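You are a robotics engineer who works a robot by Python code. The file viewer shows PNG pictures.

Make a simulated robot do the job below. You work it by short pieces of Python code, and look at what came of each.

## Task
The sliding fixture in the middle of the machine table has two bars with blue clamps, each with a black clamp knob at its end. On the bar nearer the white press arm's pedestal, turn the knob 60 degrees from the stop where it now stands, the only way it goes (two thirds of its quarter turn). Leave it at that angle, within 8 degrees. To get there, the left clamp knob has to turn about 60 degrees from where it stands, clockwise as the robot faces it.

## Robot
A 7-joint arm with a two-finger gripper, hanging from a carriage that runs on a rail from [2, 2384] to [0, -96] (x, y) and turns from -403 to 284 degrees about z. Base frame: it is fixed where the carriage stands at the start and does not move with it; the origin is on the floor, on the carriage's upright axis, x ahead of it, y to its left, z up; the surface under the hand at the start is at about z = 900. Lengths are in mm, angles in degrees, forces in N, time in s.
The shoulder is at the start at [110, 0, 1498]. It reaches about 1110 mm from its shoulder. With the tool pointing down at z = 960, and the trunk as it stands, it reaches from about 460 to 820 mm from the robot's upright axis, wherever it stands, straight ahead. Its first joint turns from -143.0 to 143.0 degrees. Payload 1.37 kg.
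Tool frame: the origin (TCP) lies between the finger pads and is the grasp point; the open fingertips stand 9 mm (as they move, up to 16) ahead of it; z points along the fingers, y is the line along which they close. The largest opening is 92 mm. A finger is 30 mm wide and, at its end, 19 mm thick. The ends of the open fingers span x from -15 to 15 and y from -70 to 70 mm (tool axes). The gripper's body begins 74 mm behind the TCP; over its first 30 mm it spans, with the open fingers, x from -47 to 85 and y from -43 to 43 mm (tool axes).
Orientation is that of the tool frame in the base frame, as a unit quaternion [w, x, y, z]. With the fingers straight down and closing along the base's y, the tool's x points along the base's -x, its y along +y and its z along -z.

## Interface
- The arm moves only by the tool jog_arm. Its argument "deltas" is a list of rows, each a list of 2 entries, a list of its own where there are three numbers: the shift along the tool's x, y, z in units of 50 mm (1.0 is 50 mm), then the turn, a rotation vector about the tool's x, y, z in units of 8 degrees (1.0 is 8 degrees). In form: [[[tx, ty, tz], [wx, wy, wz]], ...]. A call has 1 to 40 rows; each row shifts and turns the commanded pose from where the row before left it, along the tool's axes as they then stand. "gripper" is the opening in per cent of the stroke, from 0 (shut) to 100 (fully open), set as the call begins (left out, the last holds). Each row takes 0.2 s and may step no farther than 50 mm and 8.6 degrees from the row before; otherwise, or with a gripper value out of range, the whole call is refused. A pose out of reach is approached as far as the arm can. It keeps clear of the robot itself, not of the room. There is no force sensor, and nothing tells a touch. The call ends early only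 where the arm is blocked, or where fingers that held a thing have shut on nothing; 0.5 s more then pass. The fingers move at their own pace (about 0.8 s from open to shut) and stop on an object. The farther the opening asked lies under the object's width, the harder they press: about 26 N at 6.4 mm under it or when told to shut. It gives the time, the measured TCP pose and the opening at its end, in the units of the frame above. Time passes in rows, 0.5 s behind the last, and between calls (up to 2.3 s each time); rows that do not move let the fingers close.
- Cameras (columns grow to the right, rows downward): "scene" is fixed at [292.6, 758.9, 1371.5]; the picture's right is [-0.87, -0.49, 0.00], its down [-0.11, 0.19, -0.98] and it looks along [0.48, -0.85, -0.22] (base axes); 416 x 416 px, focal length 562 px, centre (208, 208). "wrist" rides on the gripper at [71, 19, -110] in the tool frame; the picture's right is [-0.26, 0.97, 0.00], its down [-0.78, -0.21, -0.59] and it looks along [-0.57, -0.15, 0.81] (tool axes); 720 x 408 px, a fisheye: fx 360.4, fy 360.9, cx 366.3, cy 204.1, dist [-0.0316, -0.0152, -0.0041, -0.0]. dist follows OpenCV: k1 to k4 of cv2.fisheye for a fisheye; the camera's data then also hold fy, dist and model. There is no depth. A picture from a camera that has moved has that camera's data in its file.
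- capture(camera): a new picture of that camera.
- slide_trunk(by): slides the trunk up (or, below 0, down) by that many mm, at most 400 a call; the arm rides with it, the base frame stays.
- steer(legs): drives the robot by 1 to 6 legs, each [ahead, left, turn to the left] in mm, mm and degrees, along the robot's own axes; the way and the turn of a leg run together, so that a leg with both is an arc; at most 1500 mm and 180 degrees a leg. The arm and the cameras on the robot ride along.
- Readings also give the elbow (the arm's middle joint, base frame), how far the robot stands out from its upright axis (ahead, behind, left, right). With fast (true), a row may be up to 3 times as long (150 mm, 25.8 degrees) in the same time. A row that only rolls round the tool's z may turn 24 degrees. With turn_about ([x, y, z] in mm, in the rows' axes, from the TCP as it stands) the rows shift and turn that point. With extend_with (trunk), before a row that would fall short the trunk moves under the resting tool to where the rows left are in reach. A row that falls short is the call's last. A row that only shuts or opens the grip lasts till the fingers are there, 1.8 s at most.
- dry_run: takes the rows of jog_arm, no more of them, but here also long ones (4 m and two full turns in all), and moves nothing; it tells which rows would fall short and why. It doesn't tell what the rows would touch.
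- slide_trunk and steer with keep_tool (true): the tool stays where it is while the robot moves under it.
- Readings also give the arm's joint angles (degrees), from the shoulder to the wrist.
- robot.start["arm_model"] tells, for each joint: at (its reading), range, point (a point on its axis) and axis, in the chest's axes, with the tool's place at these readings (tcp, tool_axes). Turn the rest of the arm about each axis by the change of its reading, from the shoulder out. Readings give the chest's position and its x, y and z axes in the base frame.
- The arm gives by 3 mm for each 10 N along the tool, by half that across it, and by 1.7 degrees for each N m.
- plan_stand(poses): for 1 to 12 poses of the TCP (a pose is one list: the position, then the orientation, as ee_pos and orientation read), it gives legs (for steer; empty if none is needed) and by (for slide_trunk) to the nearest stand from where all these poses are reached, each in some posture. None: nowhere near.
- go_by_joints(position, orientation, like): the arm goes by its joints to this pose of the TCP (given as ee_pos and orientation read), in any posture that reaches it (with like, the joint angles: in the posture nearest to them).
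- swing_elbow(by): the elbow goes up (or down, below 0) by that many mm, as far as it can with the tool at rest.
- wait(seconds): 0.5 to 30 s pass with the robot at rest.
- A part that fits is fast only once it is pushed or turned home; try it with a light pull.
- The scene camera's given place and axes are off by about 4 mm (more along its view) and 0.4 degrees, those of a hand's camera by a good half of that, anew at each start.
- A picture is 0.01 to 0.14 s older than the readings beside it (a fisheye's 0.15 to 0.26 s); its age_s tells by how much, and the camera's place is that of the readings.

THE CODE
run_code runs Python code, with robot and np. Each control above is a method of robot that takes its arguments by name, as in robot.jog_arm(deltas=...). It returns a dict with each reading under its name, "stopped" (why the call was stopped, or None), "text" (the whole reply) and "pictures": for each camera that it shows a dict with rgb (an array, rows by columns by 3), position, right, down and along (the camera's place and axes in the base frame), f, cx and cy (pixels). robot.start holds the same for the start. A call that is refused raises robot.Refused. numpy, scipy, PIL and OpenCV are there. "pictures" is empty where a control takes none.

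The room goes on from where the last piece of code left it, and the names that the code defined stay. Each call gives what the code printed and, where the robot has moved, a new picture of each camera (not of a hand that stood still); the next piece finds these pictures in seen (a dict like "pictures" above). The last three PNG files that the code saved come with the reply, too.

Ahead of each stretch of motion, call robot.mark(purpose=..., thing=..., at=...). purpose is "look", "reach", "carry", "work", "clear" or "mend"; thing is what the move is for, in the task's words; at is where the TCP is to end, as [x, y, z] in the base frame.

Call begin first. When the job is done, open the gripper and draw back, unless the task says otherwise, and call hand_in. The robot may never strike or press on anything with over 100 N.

Request:
begin()

```text
The code runs in /workdir/runs/start0.
time_s: 0.0
ee_pos: [711.1, 363.0, 1178.6]
orientation: [0.0, -0.001, 1.0, 0.0]
grip_width: 92.1
joint angles: [-53.5, 31.6, 15.0, 6.0, -2.7, -39.3, 22.4]
elbow: [505.5, 280.0, 1396.3]
trunk travel left (down, up): [-330.0, 251.0]
robot x, y, heading: [-1.6, 1.7, -0.1]
stands out: [777.0, 140.0, 435.0, 110.0]
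chest position: [0.3, 0.7, 1413.3]
chest axes: [[1.0, 0.0, 0.0], [0.0, 1.0, 0.0], [0.0, 0.0, 1.0]]
at 0 s; pictures: scene, wrist
```

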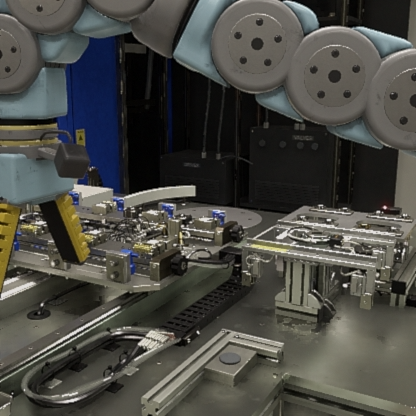

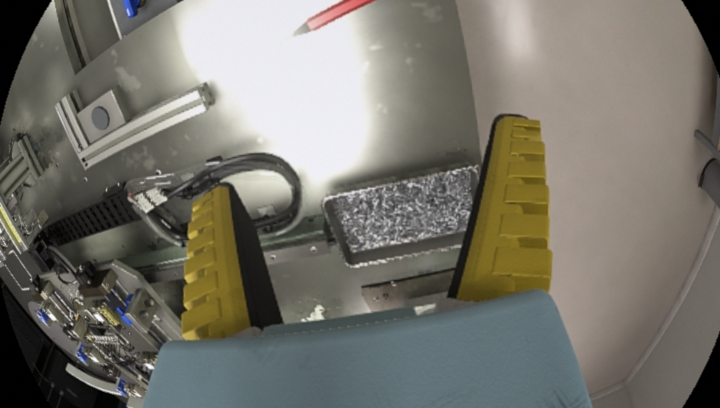

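```python
from PIL import Image
s=robot.start
for k,v in s.items():
    if k!='pictures': print(k,v)
for c,p in s['pictures'].items():
    print(c,{k:v for k,v in p.items() if k!='rgb'})
im=Image.fromarray(s['pictures']['scene']['rgb'])
im.resize((1248,1248),Image.LANCZOS).save('a.png')
im.crop((100,170,300,320)).resize((1400,1050),Image.BICUBIC).save('b.png')
Image.fromarray(s['pictures']['wrist']['rgb']).resize((1800,1020),Image.LANCZOS).save('c.png')
```

```text
stopped None
text time_s: 0.0
ee_pos: [711.1, 363.0, 1178.6]
orientation: [0.0, -0.001, 1.0, 0.0]
grip_width: 92.1
joint angles: [-53.5, 31.6, 15.0, 6.0, -2.7, -39.3, 22.4]
elbow: [505.5, 280.0, 1396.3]
trunk travel left (down, up): [-330.0, 251.0]
robot x, y, heading: [-1.6, 1.7, -0.1]
stands out: [777.0, 140.0, 435.0, 110.0]
chest position: [0.3, 0.7, 1413.3]
chest axes: [[1.0, 0.0, 0.0], [0.0, 1.0, 0.0], [0.0, 0.0, 1.0]]
time_s 0.0
ee_pos [711.1, 363.0, 1178.6]
orientation [0.0, -0.001, 1.0, 0.0]
grip_width 92.1
joint angles [-53.5, 31.6, 15.0, 6.0, -2.7, -39.3, 22.4]
elbow [505.5, 280.0, 1396.3]
trunk travel left (down, up) [-330.0, 251.0]
robot x, y, heading [-1.6, 1.7, -0.1]
stands out [777.0, 140.0, 435.0, 110.0]
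chest position [0.3, 0.7, 1413.3]
chest axes [[1.0, 0.0, 0.0], [0.0, 1.0, 0.0], [0.0, 0.0, 1.0]]
arm_model {'at': [-53.53, 31.61, 14.98, 5.96, -2.7, -39.34, 22.39], 'range': [[-141.0, 141.0], [-24.0, 37.0], [-36.0, 36.0], [-17.0, 37.0], [-164.0, 164.0], [-39.0, 39.0], [-172.0, 172.0]], 'point': [[110.0, 0.0, 85.0], [167.4, 77.7, -88.8], [261.0, 174.6, -77.4], [503.6, 278.1, -15.9], [559.3, 301.0, 16.1], [710.8, 363.4, -21.4], [710.8, 363.5, -81.4]], 'axis': [[0.0, 0.0, -1.0], [2.4126, -1.7831, 0.0], [0.1004, 0.1358, -1.9929], [1.6036, -3.6606, -0.1687], [0.8164, 0.336, 0.4696], [1.1426, -2.7739, -0.0017], [-0.0004, 0.0005, -1.0]], 'slides': [False, False, False, False, False, False, False], 'tcp': [710.7, 363.5, -234.4], 'tool_axes': [[-1.0, 0.0, 0.0004], [0.0, 1.0, 0.0005], [-0.0004, 0.0005, -1.0]]}
scene {'position': array([ 292.6,  758.9, 1371.5]), 'right': array([-0.8724, -0.4888,  0.    ]), 'down': array([-0.1081,  0.1929, -0.9752]), 'along': array([ 0.4767, -0.8508, -0.2211]), 'f': 562.5, 'cx': 208.0, 'cy': 208.0, 'age_s': 0.105}
wrist {'position': array([ 639.7,  383. , 1289.6]), 'right': array([2.622e-01, 9.651e-01, 9.000e-04]), 'down': array([ 0.7806, -0.2126,  0.5877]), 'along': array([ 0.5673, -0.1535, -0.8091]), 'f': 360.4, 'cx': 366.3, 'cy': 204.1, 'fy': 360.9, 'dist': array([-0.0316, -0.0152, -0.0041, -0.    ]), 'model': 'fisheye', 'age_s': 0.2}
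at 0 s; pictures: a.png, b.png, c.png
```

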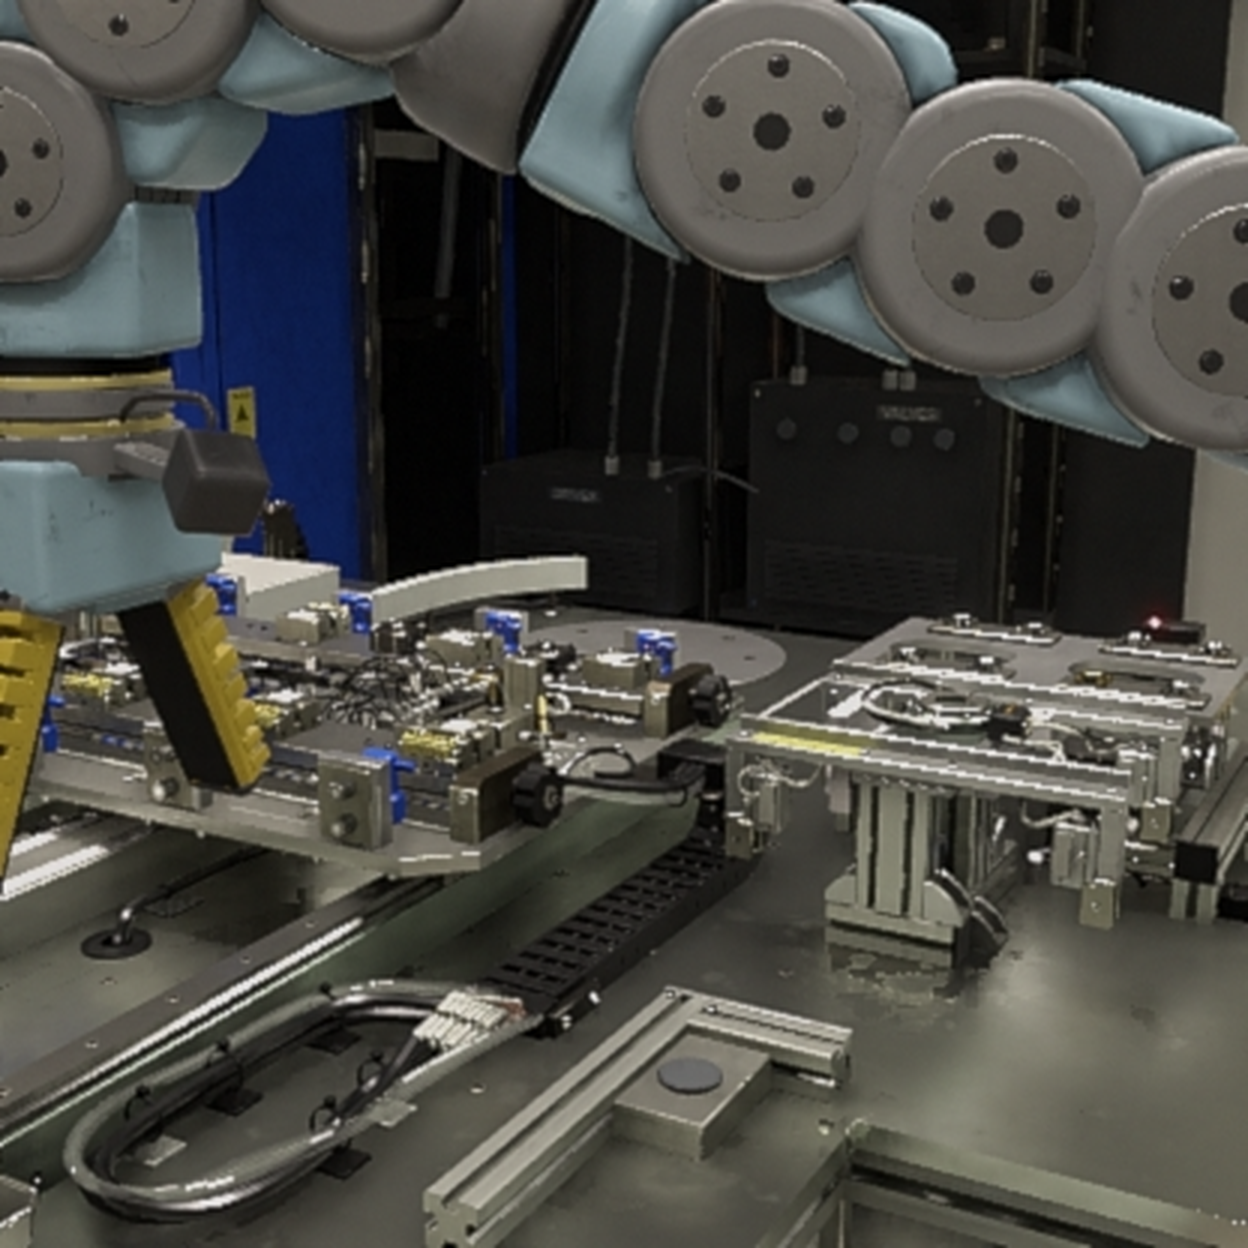

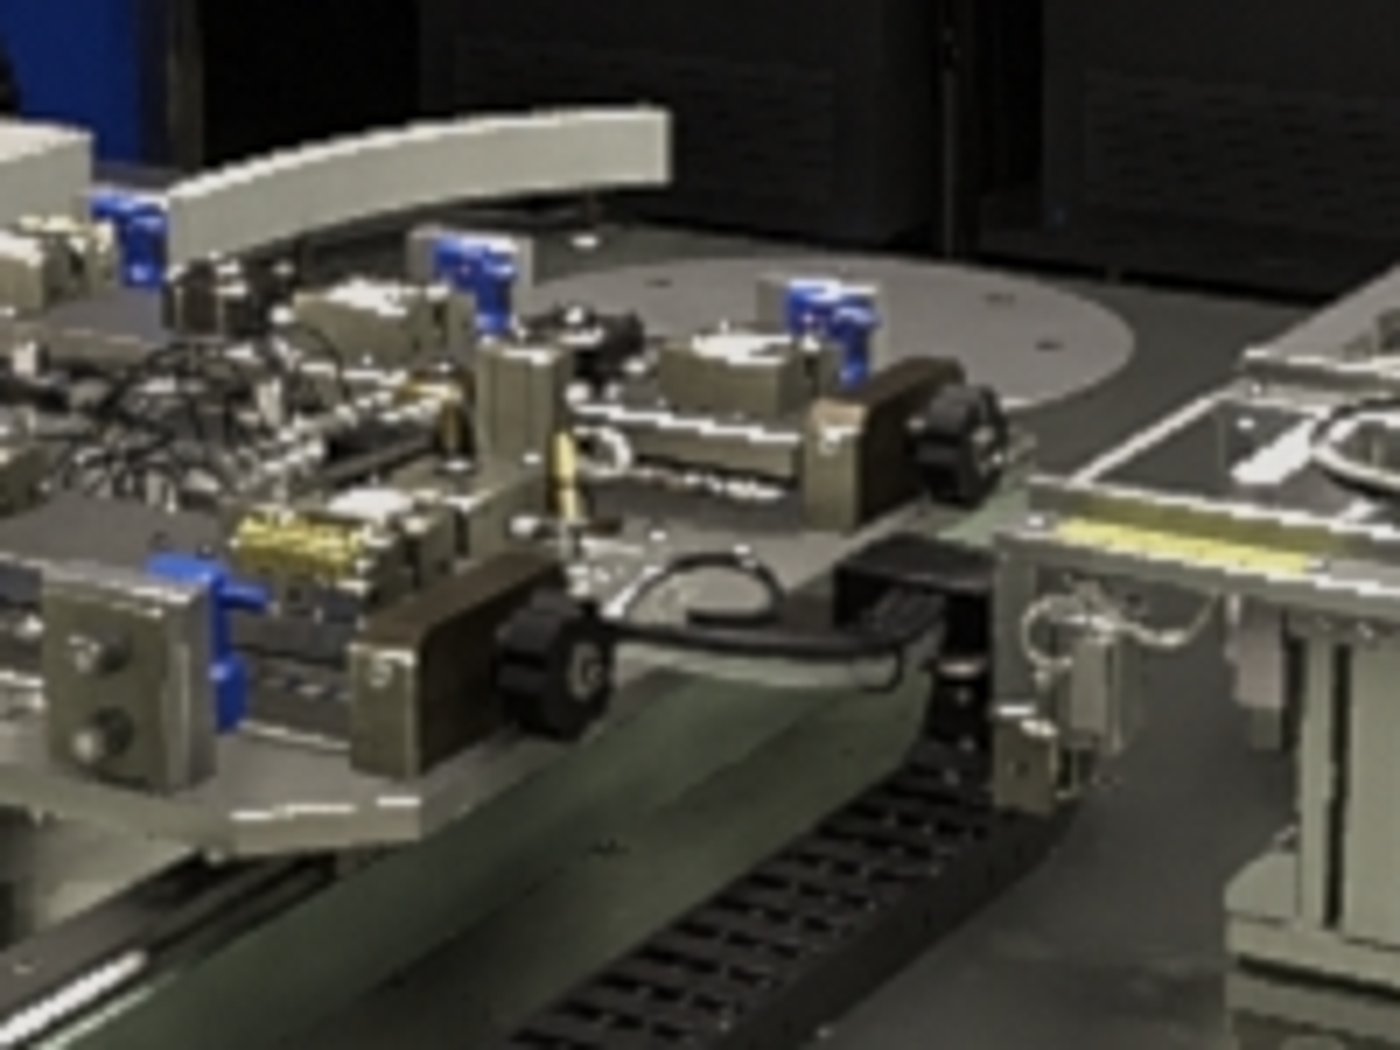

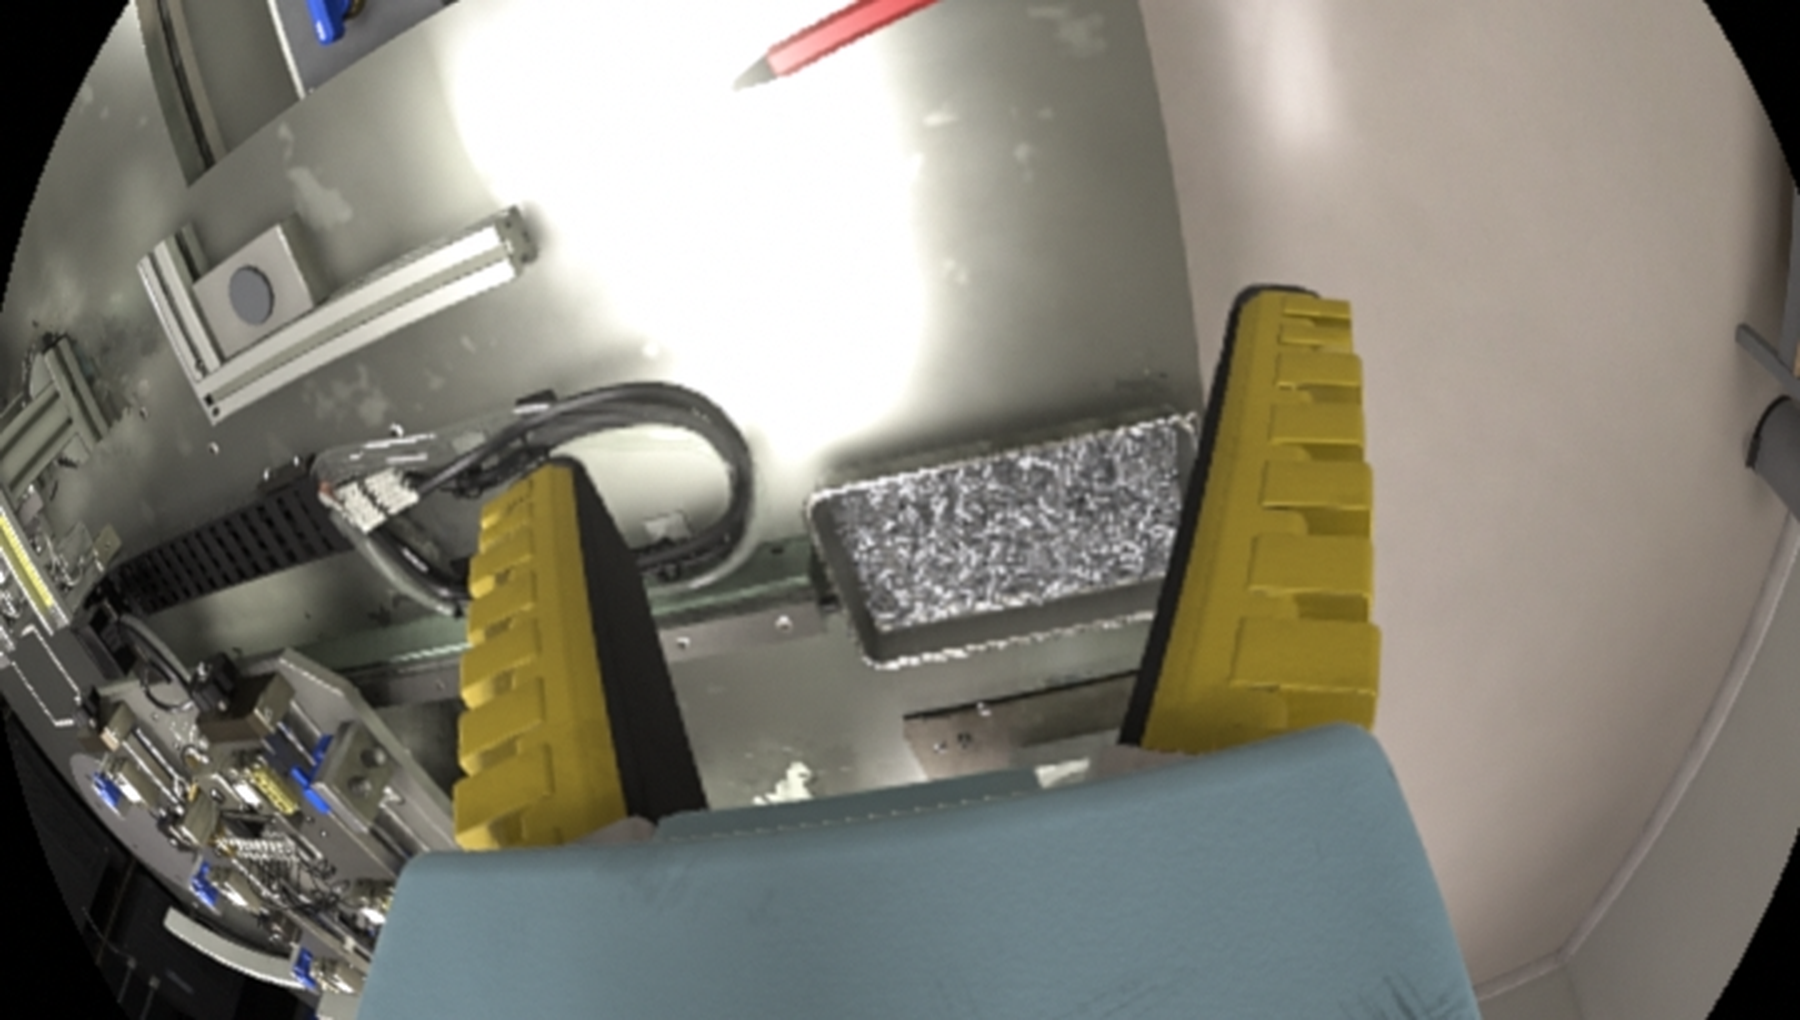

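```python
import cv2
from scipy.spatial.transform import Rotation as Rot
def ray(p,u,v):
    if p.get('model')=='fisheye':
        K=np.array([[p['f'],0,p['cx']],[0,p['fy'],p['cy']],[0,0,1.]])
        xd=(u-p['cx'])/p['f']; yd=(v-p['cy'])/p['fy']
        td=np.hypot(xd,yd); t=td; k=p['dist']
        for _ in range(50):
            f=t*(1+k[0]*t**2+k[1]*t**4+k[2]*t**6+k[3]*t**8)-td
            df=1+3*k[0]*t**2+5*k[1]*t**4+7*k[2]*t**6+9*k[3]*t**8
            t-=f/df
        d=np.array([np.sin(t)*xd/max(td,1e-9),np.sin(t)*yd/max(td,1e-9),np.cos(t)])
    else:
        d=np.array([(u-p['cx'])/p['f'],(v-p['cy'])/p['f'],1.])
    w=d[0]*np.array(p['right'])+d[1]*np.array(p['down'])+d[2]*np.array(p['along'])
    return np.array(p['position'],float),w/np.linalg.norm(w)
def proj(p,X):
    X=np.asarray(X,float)-np.array(p['position'])
    x=X@np.array(p['right']);y=X@np.array(p['down']);z=X@np.array(p['along'])
    if p.get('model')=='fisheye':
        r=np.hypot(x,y);t=np.arctan2(r,z);k=p['dist']
        td=t*(1+k[0]*t**2+k[1]*t**4+k[2]*t**6+k[3]*t**8)
        return np.stack([p['cx']+p['f']*td*x/np.maximum(r,1e-9),p['cy']+p['fy']*td*y/np.maximum(r,1e-9)],-1)
    return np.stack([p['cx']+p['f']*x/z,p['cy']+p['f']*y/z],-1)
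def tri(*rays):
    A=np.zeros((3,3));b=np.zeros(3)
    for o,d in rays:
        M=np.eye(3)-np.outer(d,d);A+=M;b+=M@o
    X=np.linalg.solve(A,b)
    return X.round(1),[round(float(np.linalg.norm(np.cross(X-o,d))),1) for o,d in rays]
def atz(p,u,v,z):
    o,d=ray(p,u,v);return (o+d*(z-o[2])/d[2]).round(1)
def virt(p,target,f=1500,size=(1000,1000),up=(0,0,1)):
    o=np.array(p['position'],float);a=np.array(target,float)-o;a/=np.linalg.norm(a)
    r=np.cross(a,up);r/=np.linalg.norm(r);d=np.cross(a,r)
    W,H=size;u,v=np.meshgrid(np.arange(W),np.arange(H))
    X=o+100*(a+((u-W/2)/f)[...,None]*r+((v-H/2)/f)[...,None]*d)
    m=proj(p,X).astype(np.float32)
    img=cv2.remap(np.ascontiguousarray(p['rgb']),m[...,0],m[...,1],cv2.INTER_CUBIC)
    return dict(rgb=img,position=o,right=r,down=d,along=a,f=f,cx=W/2,cy=H/2)
def gam(a,g=0.6): return (255*(np.clip(a,0,255)/255.)**g).astype(np.uint8)
S0=s['pictures']['scene'];W0=s['pictures']['wrist']
print(tri(ray(S0,179.3,265),ray(W0,84,272)))
print('disc',tri(ray(S0,690/3,1075/3),ray(W0,251/2.5,294/2.5)))
print('blue',tri(ray(S0,655/3,640/3),ray(W0,105/2.5,790/2.5)))
K0=tri(ray(S0,179.3,265),ray(W0,84,272))[0]
v1=virt(W0,K0,1500);Image.fromarray(gam(v1['rgb'])).save('a.png')
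v2=virt(S0,K0,6000);Image.fromarray(gam(v2['rgb'])).save('b.png')
```

```text
(array([ 825.4,  -84.9, 1038.2]), [1.6, 1.6])
disc (array([663. ,  24.3, 940.2]), [1.2, 1.2])
blue (array([ 891.3, -357. , 1069.3]), [2.5, 2.5])
at 0 s; pictures: a.png, b.png
```

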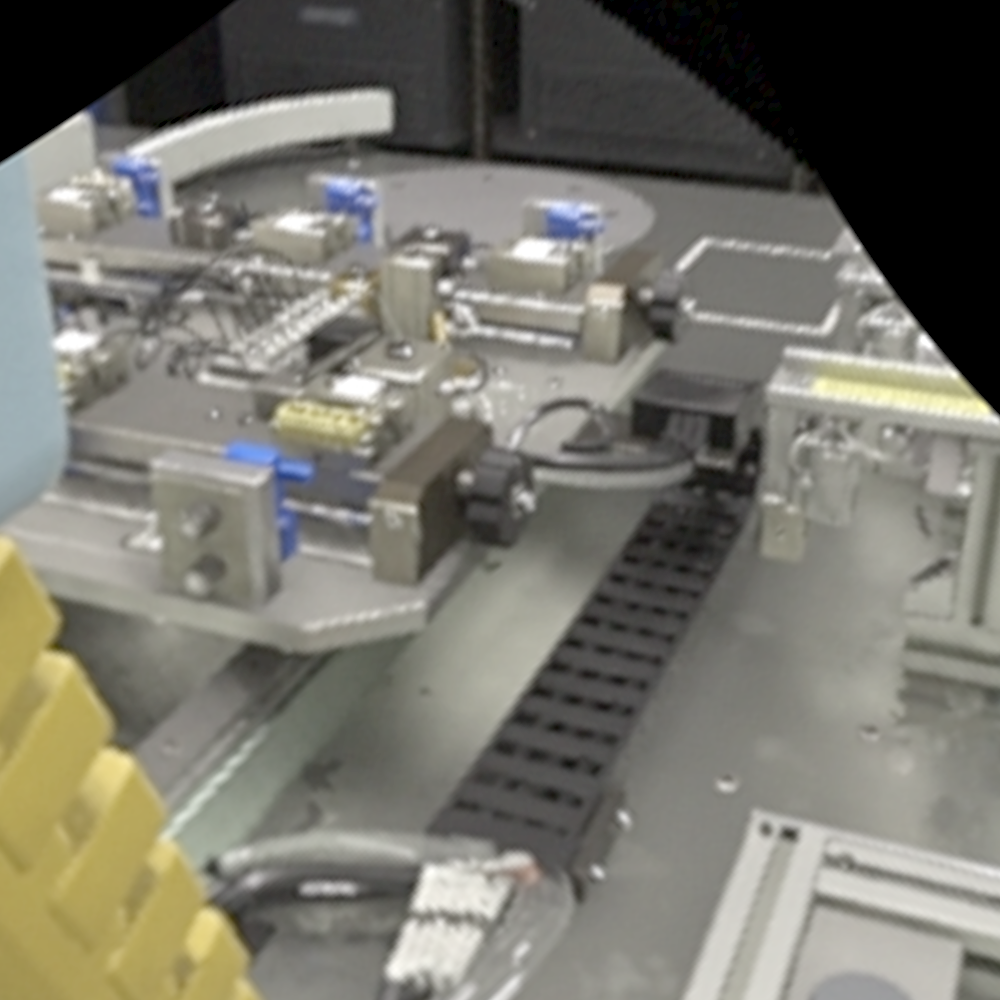

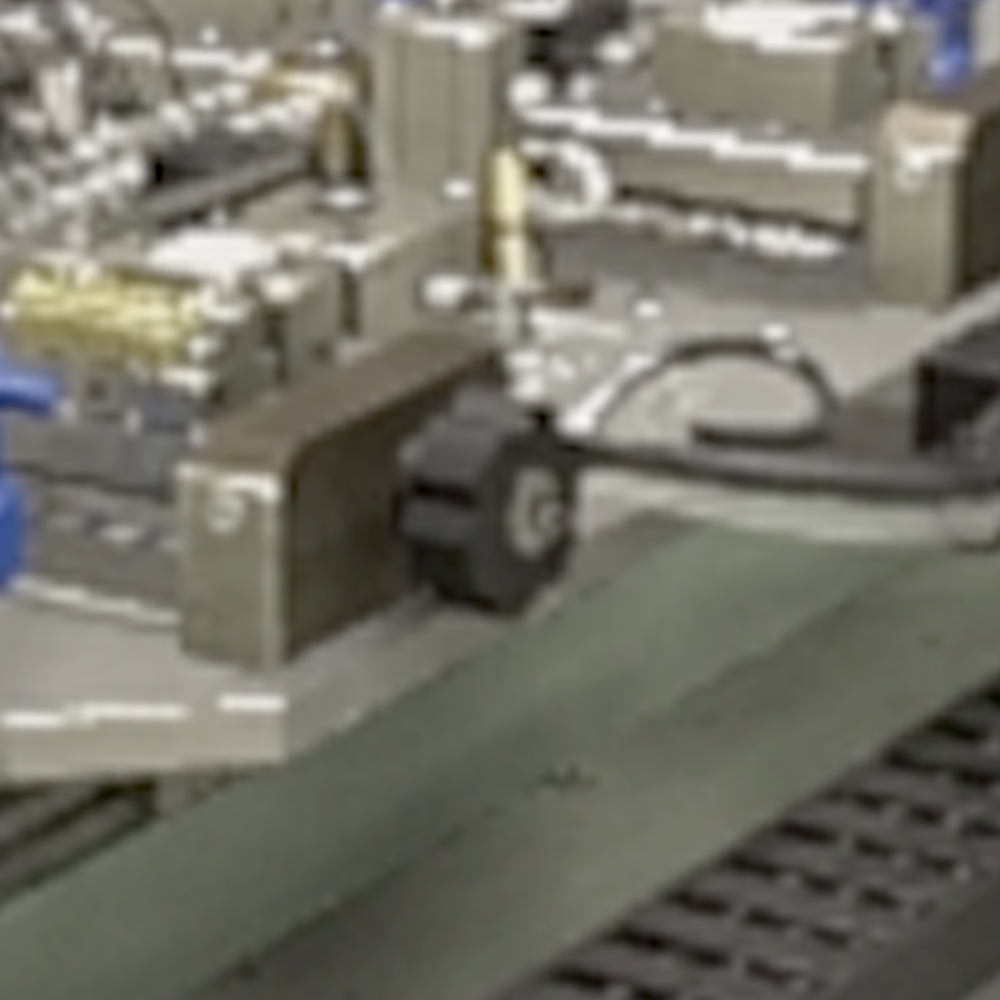

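```python
print('cap',tri(ray(v1,521,497),ray(v2,540,512)))
print('block near top right',tri(ray(v1,418,505),ray(v2,280,482)))
print('block near top left',tri(ray(v1,375,500),ray(v2,182,467)))
print('block near bot right',tri(ray(v1,416,583),ray(v2,280,668)))
print('block far top right',tri(ray(v1,490,425),ray(v2,500,345)))
print('block2 near top right',tri(ray(v1,622,303),ray(v2,955,150)))
print('block2 near bot right',tri(ray(v1,616,360),ray(v2,948,305)))
print('plate corner',tri(ray(v1,426,603),ray(v2,283,703)))
T=[680,-130,1030]
v3=virt(W0,T,1300);Image.fromarray(gam(v3['rgb'])).save('a.png')
v4=virt(S0,T,2200);Image.fromarray(gam(v4['rgb'])).save('b.png')
```

```text
cap (array([ 820.4,  -91.7, 1036. ]), [1.3, 1.3])
block near top right (array([ 839.6,  -39.9, 1052.9]), [1.8, 1.8])
block near top left (array([ 851.6,  -29.2, 1057. ]), [2.6, 2.6])
block near bot right (array([ 845.9,  -49. , 1015.4]), [2.1, 2.1])
block far top right (array([ 836.1, -101.7, 1060.4]), [0.1, 0.1])
block2 near top right (array([ 836.7, -272.4, 1055.7]), [1.6, 1.6])
block2 near bot right (array([ 841.9, -281.9, 1021.2]), [0.3, 0.3])
plate corner (array([ 837.4,  -38. , 1014.4]), [2.6, 2.6])
at 0 s; pictures: a.png, b.png
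```

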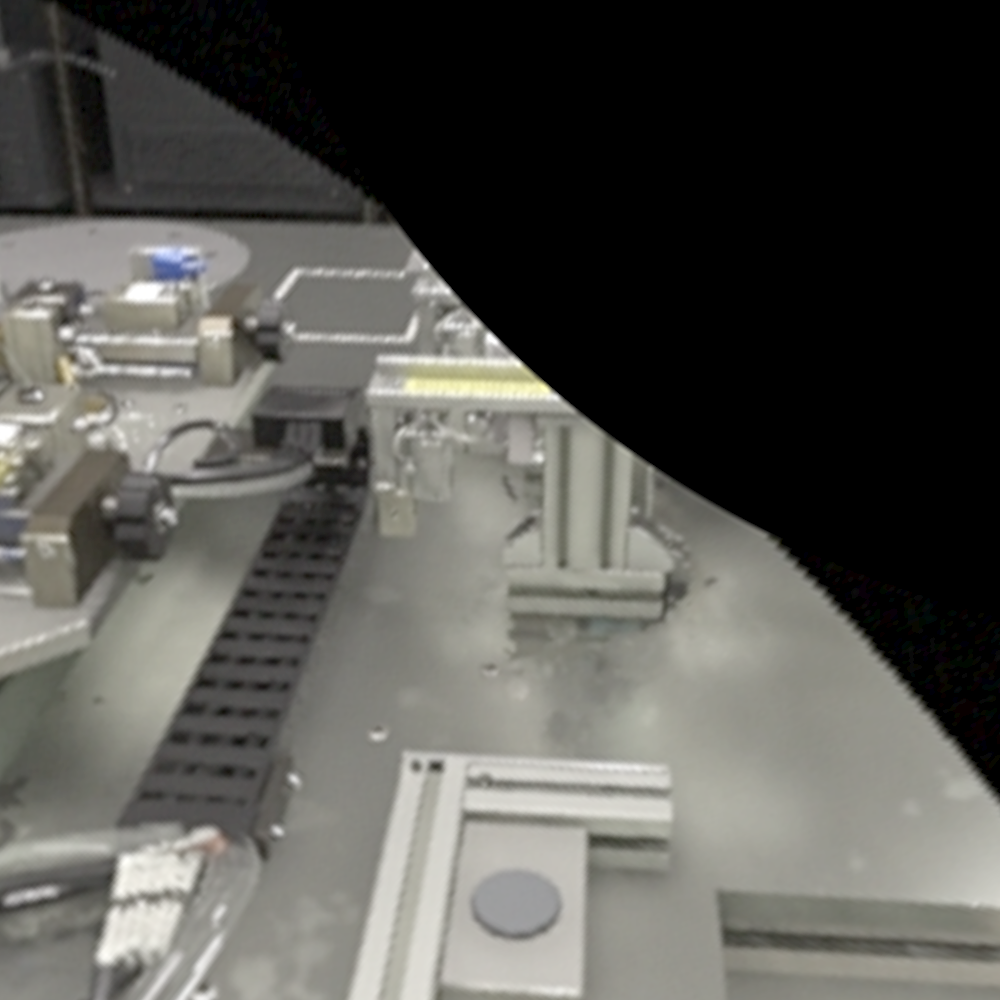

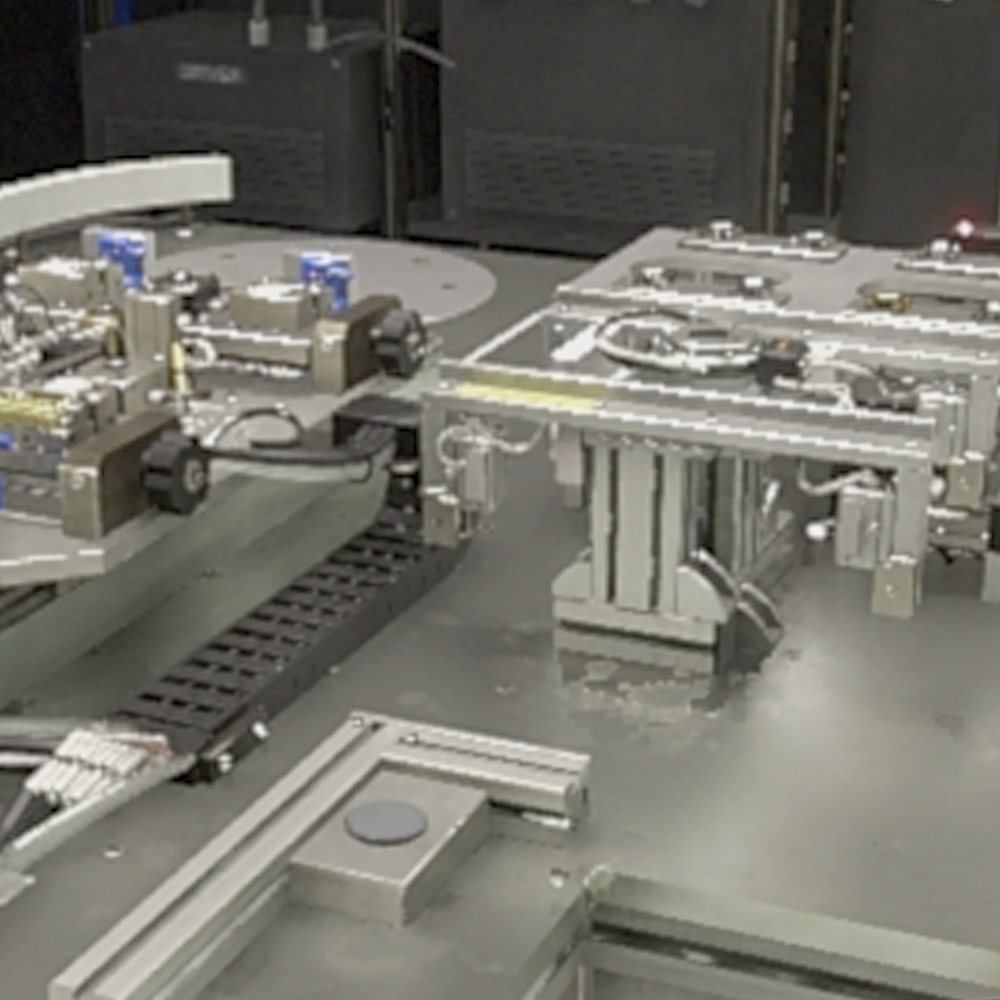

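```python
print('st corner',tri(ray(v3,370,394),ray(v4,421,392)))
print('st tag',tri(ray(v3,396,514),ray(v4,438,521)))
print('st yellow L',tri(ray(v3,406,385),ray(v4,455,388)))
print('st foot L',tri(ray(v3,510,614),ray(v4,555,648)))
print('st foot R',tri(ray(v3,663,618),ray(v4,715,674)))
print('L corner',tri(ray(v3,405,753),ray(v4,355,713)))
print('L end',tri(ray(v3,669,767),ray(v4,590,757)))
print('screw',tri(ray(v3,378,733),ray(v4,112,850)), tri(ray(v3,490,668),ray(v4,505,689)))
print('black box',tri(ray(v3,254,418),ray(v4,334,415)))
for z in (1050,1060,1070):
    print(z,atz(v4,932,455,z),atz(v4,421,392,z),atz(v4,557,290,z),atz(v4,660,228,z))
def quat(R):
    q=Rot.from_matrix(R).as_quat();return [q[3],q[0],q[1],q[2]]
def mat(q): return Rot.from_quat([q[1],q[2],q[3],q[0]]).as_matrix()
print([m for m in dir(robot) if not m.startswith('_')])
```

```text
st corner (array([ 744.9, -179.9, 1059.8]), [1.5, 1.5])
st tag (array([ 735.2, -179. ,  995.3]), [0.1, 0.1])
st yellow L (array([ 728.5, -184.7, 1062.7]), [1.2, 1.2])
st foot L (array([ 680.3, -201. ,  926.9]), [0.0, 0.0])
st foot R (array([ 599. , -214.1,  920.9]), [0.6, 0.6])
L corner (array([713.9, -46.5, 951.4]), [1.7, 1.7])
L end (array([603.7, -53.7, 946.6]), [0.3, 0.3])
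screw (array([ 709. ,  111.6, 1016.1]), [54.2, 54.2]) (array([ 687.3, -154.4,  922.9]), [0.9, 0.9])
black box (array([ 811.2, -212.9, 1030.8]), [1.1, 1.1])
1050 [ 497.6 -216.6 1050. ] [ 760.7 -214.2 1050. ] [ 778.2 -441.4 1050. ] [ 779.6 -630.1 1050. ]
1060 [ 491.3 -186.2 1060. ] [ 746.2 -183.9 1060. ] [ 763.1 -404.1 1060. ] [ 764.5 -586.9 1060. ]
1070 [ 484.9 -155.9 1070. ] [ 731.6 -153.6 1070. ] [ 748.  -366.7 1070. ] [ 749.3 -543.7 1070. ]
['Refused', 'start']
at 0 s; pictures: none, as the robot has not moved
```

```python
from scipy.spatial.transform import Slerp
def Rk(phi,pitch=0,yaw=0):
    # tool z along +x; camera side (tool x) at angle phi from +y toward +z
    c,sn=np.cos(np.radians(phi)),np.sin(np.radians(phi))
    x=np.array([0,c,sn]);z=np.array([1.,0,0]);y=np.cross(z,x)
    return Rot.from_euler('z',yaw,degrees=True).as_matrix()@Rot.from_euler('y',pitch,degrees=True).as_matrix()@np.stack([x,y,z],1)
def rows_from(poses):
    rows=[]
    for (p0,R0),(p1,R1) in zip(poses[:-1],poses[1:]):
        rows.append([(R0.T@(np.array(p1)-np.array(p0))/50).tolist(),(np.degrees(Rot.from_matrix(R0.T@R1).as_rotvec())/8).tolist()])
    return rows
def seg(p0,R0,p1,R1,n):
    sl=Slerp([0,1],Rot.from_matrix([R0,R1]))
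    return [(np.array(p0)+(np.array(p1)-np.array(p0))*t,sl(t).as_matrix()) for t in np.linspace(0,1,n+1)]
p0=np.array(s['ee_pos']);R0=mat(s['orientation'])
for phi in (0,30,60):
    print(phi,np.degrees(Rot.from_matrix(R0.T@Rk(phi)).magnitude()))
    P=seg(p0,R0,[760,-88,1036],Rk(phi),24)+seg([760,-88,1036],Rk(phi),[825,-88,1036],Rk(phi),3)[1:]+seg([825,-88,1036],Rk(phi),[825,-88,1036],Rk(phi+60),8)[1:]
    r=robot.dry_run(deltas=rows_from(P));print(r)
print(robot.plan_stand(poses=[[760,-88,1036]+quat(Rk(30)),[825,-88,1036]+quat(Rk(30)),[825,-88,1036]+quat(Rk(90))]))
```

```text
0 120.0661814838414
{'stopped': None, 'text': 'every row is in reach', 'every row is in reach': '', 'pictures': {}}
30 138.66540801498576
{'stopped': None, 'text': 'every row is in reach', 'every row is in reach': '', 'pictures': {}}
60 158.9890363996401
{'stopped': None, 'text': 'every row is in reach', 'every row is in reach': '', 'pictures': {}}
{'stopped': None, 'text': 'legs: []\nby: 0.0', 'legs': [], 'by': 0.0, 'pictures': {}}
at 0 s; pictures: scene, wrist
```

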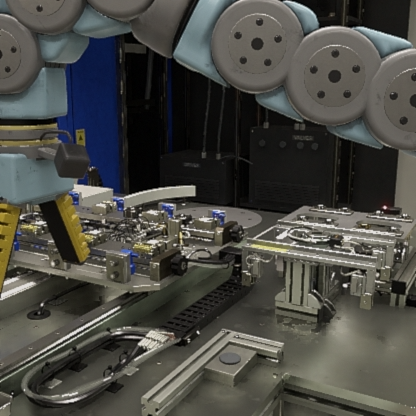

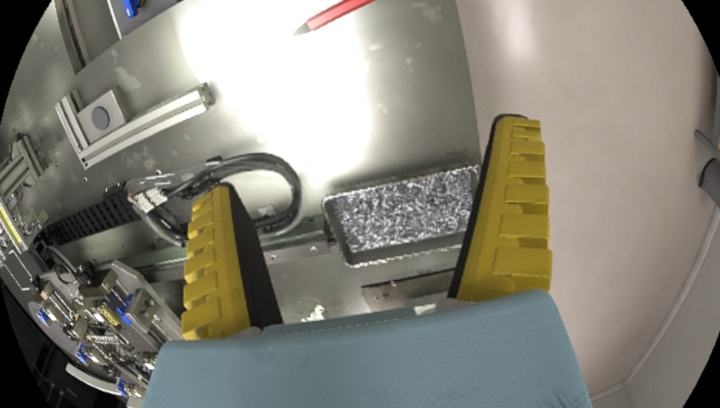

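```python
def avg(cam,n=8):
    ps=[robot.capture(camera=cam)['pictures'][cam] for _ in range(n)]
    p=dict(ps[-1]);p['rgb']=np.mean([q['rgb'].astype(np.float32) for q in ps],0);return p
S0a=avg('scene');W0a=avg('wrist')
va=virt(S0a,K0,14000,(700,700));vb=virt(W0a,K0,7500,(700,700))
Image.fromarray(np.hstack([gam(va['rgb']*2,0.6),gam(vb['rgb']*2,0.6)])).save('a.png')
am=s['arm_model']
def fk(q,chest=np.array([0.3,0.7,1413.3])):
    R=np.eye(3);t=np.zeros(3);pts=[]
    for i in range(7):
        p=np.array(am['point'][i]);pts.append(R@p+t+chest)
        Ri=Rot.from_rotvec(np.array(am['axis'][i])*np.radians(q[i]-am['at'][i])).as_matrix()
        t=R@(p-Ri@p)+t;R=R@Ri
    return R@np.array(am['tcp'])+t+chest,R@np.array(am['tool_axes']).T,np.array(pts)
from scipy.optimize import least_squares
rg=np.array(am['range']);mul=np.linalg.norm(np.array(am['axis']),axis=1)
def ik(p,R,q0):
    q0=np.clip(q0,rg[:,0]+1e-3,rg[:,1]-1e-3)
    def f(q):
        a,B,_=fk(q);return np.r_[a-p,5*np.degrees(Rot.from_matrix(B.T@R).as_rotvec()),0.1*(q-q0)*mul]
    r=least_squares(f,q0,bounds=(rg[:,0],rg[:,1]));return r.x,np.linalg.norm(r.fun[:6])
q=np.array(am['at'])
for p,R in seg(p0,R0,[760,-88,1036],Rk(20),16):
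    q,e=ik(p,R,q);pts=fk(q)[2];print(p.round(),q.round(),round(e,1),pts[3].round(),pts[5].round())
```

```text
[ 711.  363. 1179.] [-53.  32.  15.   6.  -3. -39.  22.] 0.0 [ 504.  278. 1401.] [ 711.  363. 1392.]
[ 714.  335. 1170.] [-63.  33.  24.   4.  -2. -36.  19.] 0.2 [ 485.  260. 1407.] [ 700.  316. 1381.]
[ 717.  307. 1161.] [-70.  33.  31.   4.   1. -33.  17.] 0.1 [ 469.  235. 1406.] [ 687.  271. 1369.]
[ 720.  278. 1152.] [-73.  34.  36.   2.   2. -30.  16.] 0.2 [ 458.  206. 1414.] [ 673.  227. 1353.]
[ 723.  250. 1143.] [-68.  37.  36.  -2.  -1. -24.  15.] 5.6 [ 469.  161. 1442.] [ 664.  188. 1334.]
[ 726.  222. 1134.] [-61.  37.  36.  -5.   6. -20.  12.] 19.1 [ 485.  120. 1442.] [ 662.  152. 1307.]
[ 729.  194. 1125.] [-35.  37.  27. -16.  39.  -8. -21.] 1.6 [ 534.   11. 1468.] [ 629.  112. 1292.]
[ 732.  166. 1116.] [-41.  37.  36. -15.  49.  -9. -37.] 9.9 [ 504.  -19. 1439.] [ 622.   80. 1276.]
[ 736.  138. 1107.] [-36.  35.  36. -17.  67. -11. -54.] 35.2 [ 508.  -49. 1423.] [ 635.   41. 1262.]
[ 739.  109. 1098.] [-32.  33.  36. -17.  76. -14. -59.] 55.1 [ 512.  -66. 1404.] [ 643.    2. 1236.]
[ 742.   81. 1089.] [-30.  31.  36. -17.  85. -18. -63.] 69.5 [ 516.  -78. 1378.] [ 645.  -35. 1200.]
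[ 745.   53. 1081.] [-29.  28.  36. -17.  96. -22. -65.] 78.0 [ 520.  -81. 1345.] [ 640.  -66. 1157.]
[ 748.   25. 1072.] [-31.  25.  36. -17. 109. -27. -64.] 80.5 [ 522.  -70. 1308.] [ 628.  -87. 1111.]
[ 751.   -3. 1063.] [-38.  20.  36. -17. 130. -32. -56.] 76.3 [ 519.  -25. 1255.] [ 610.  -89. 1060.]
[ 754.  -32. 1054.] [-54.  13.  36. -17. 164. -34. -34.] 54.6 [ 486.   57. 1182.] [ 577.  -80. 1030.]
[ 757.  -60. 1045.] [-51.  14.  36. -17. 164. -34. -30.] 41.4 [ 491.   39. 1187.] [ 577. -100. 1033.]
[ 760.  -88. 1036.] [-48.  14.  36. -17. 164. -33. -27.] 39.8 [ 496.   21. 1193.] [ 576. -118. 1037.]
at 0 s; pictures: a.png
```

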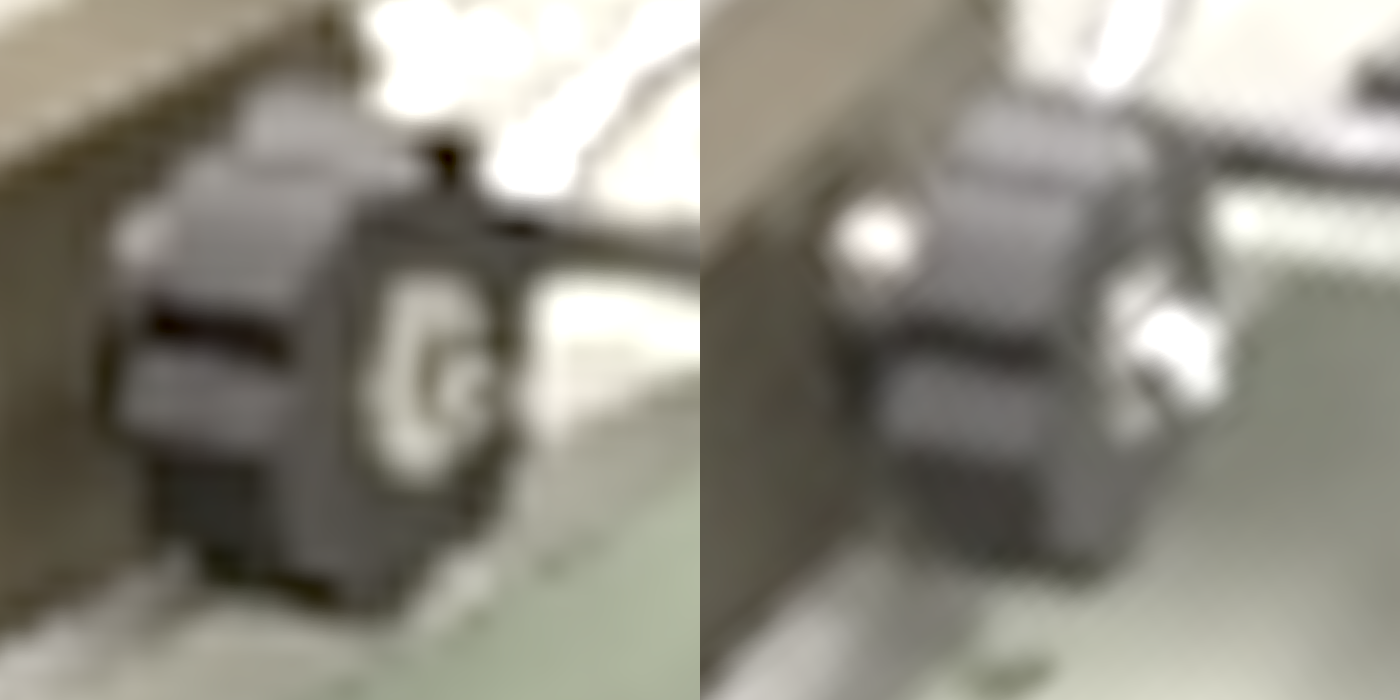

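```python
pts=fk(np.array(am['at']))[2]
print(pts.round()); print((proj(S0,pts)*3).round())
im=cv2.resize(np.ascontiguousarray(S0['rgb']),None,fx=3,fy=3,interpolation=cv2.INTER_CUBIC)
im=cv2.copyMakeBorder(im,200,0,200,300,cv2.BORDER_CONSTANT)
for i,u in enumerate(proj(S0,pts)*3):
    c=(int(u[0])+200,int(u[1])+200);cv2.circle(im,c,8,(255,0,0),2);cv2.putText(im,str(i+1),c,0,1,(255,255,0),2)
Image.fromarray(im).save('a.png')
```

```text
[[1.100e+02 1.000e+00 1.498e+03]
 [1.680e+02 7.800e+01 1.324e+03]
 [2.610e+02 1.750e+02 1.336e+03]
 [5.040e+02 2.790e+02 1.397e+03]
 [5.600e+02 3.020e+02 1.429e+03]
 [7.110e+02 3.640e+02 1.392e+03]
 [7.110e+02 3.640e+02 1.332e+03]]
[[2310. -172.]
 [2030.  395.]
 [1702.  367.]
 [ 793.  152.]
 [ 592.   42.]
 [  77.  175.]
 [  90.  367.]]
at 0 s; pictures: a.png
```

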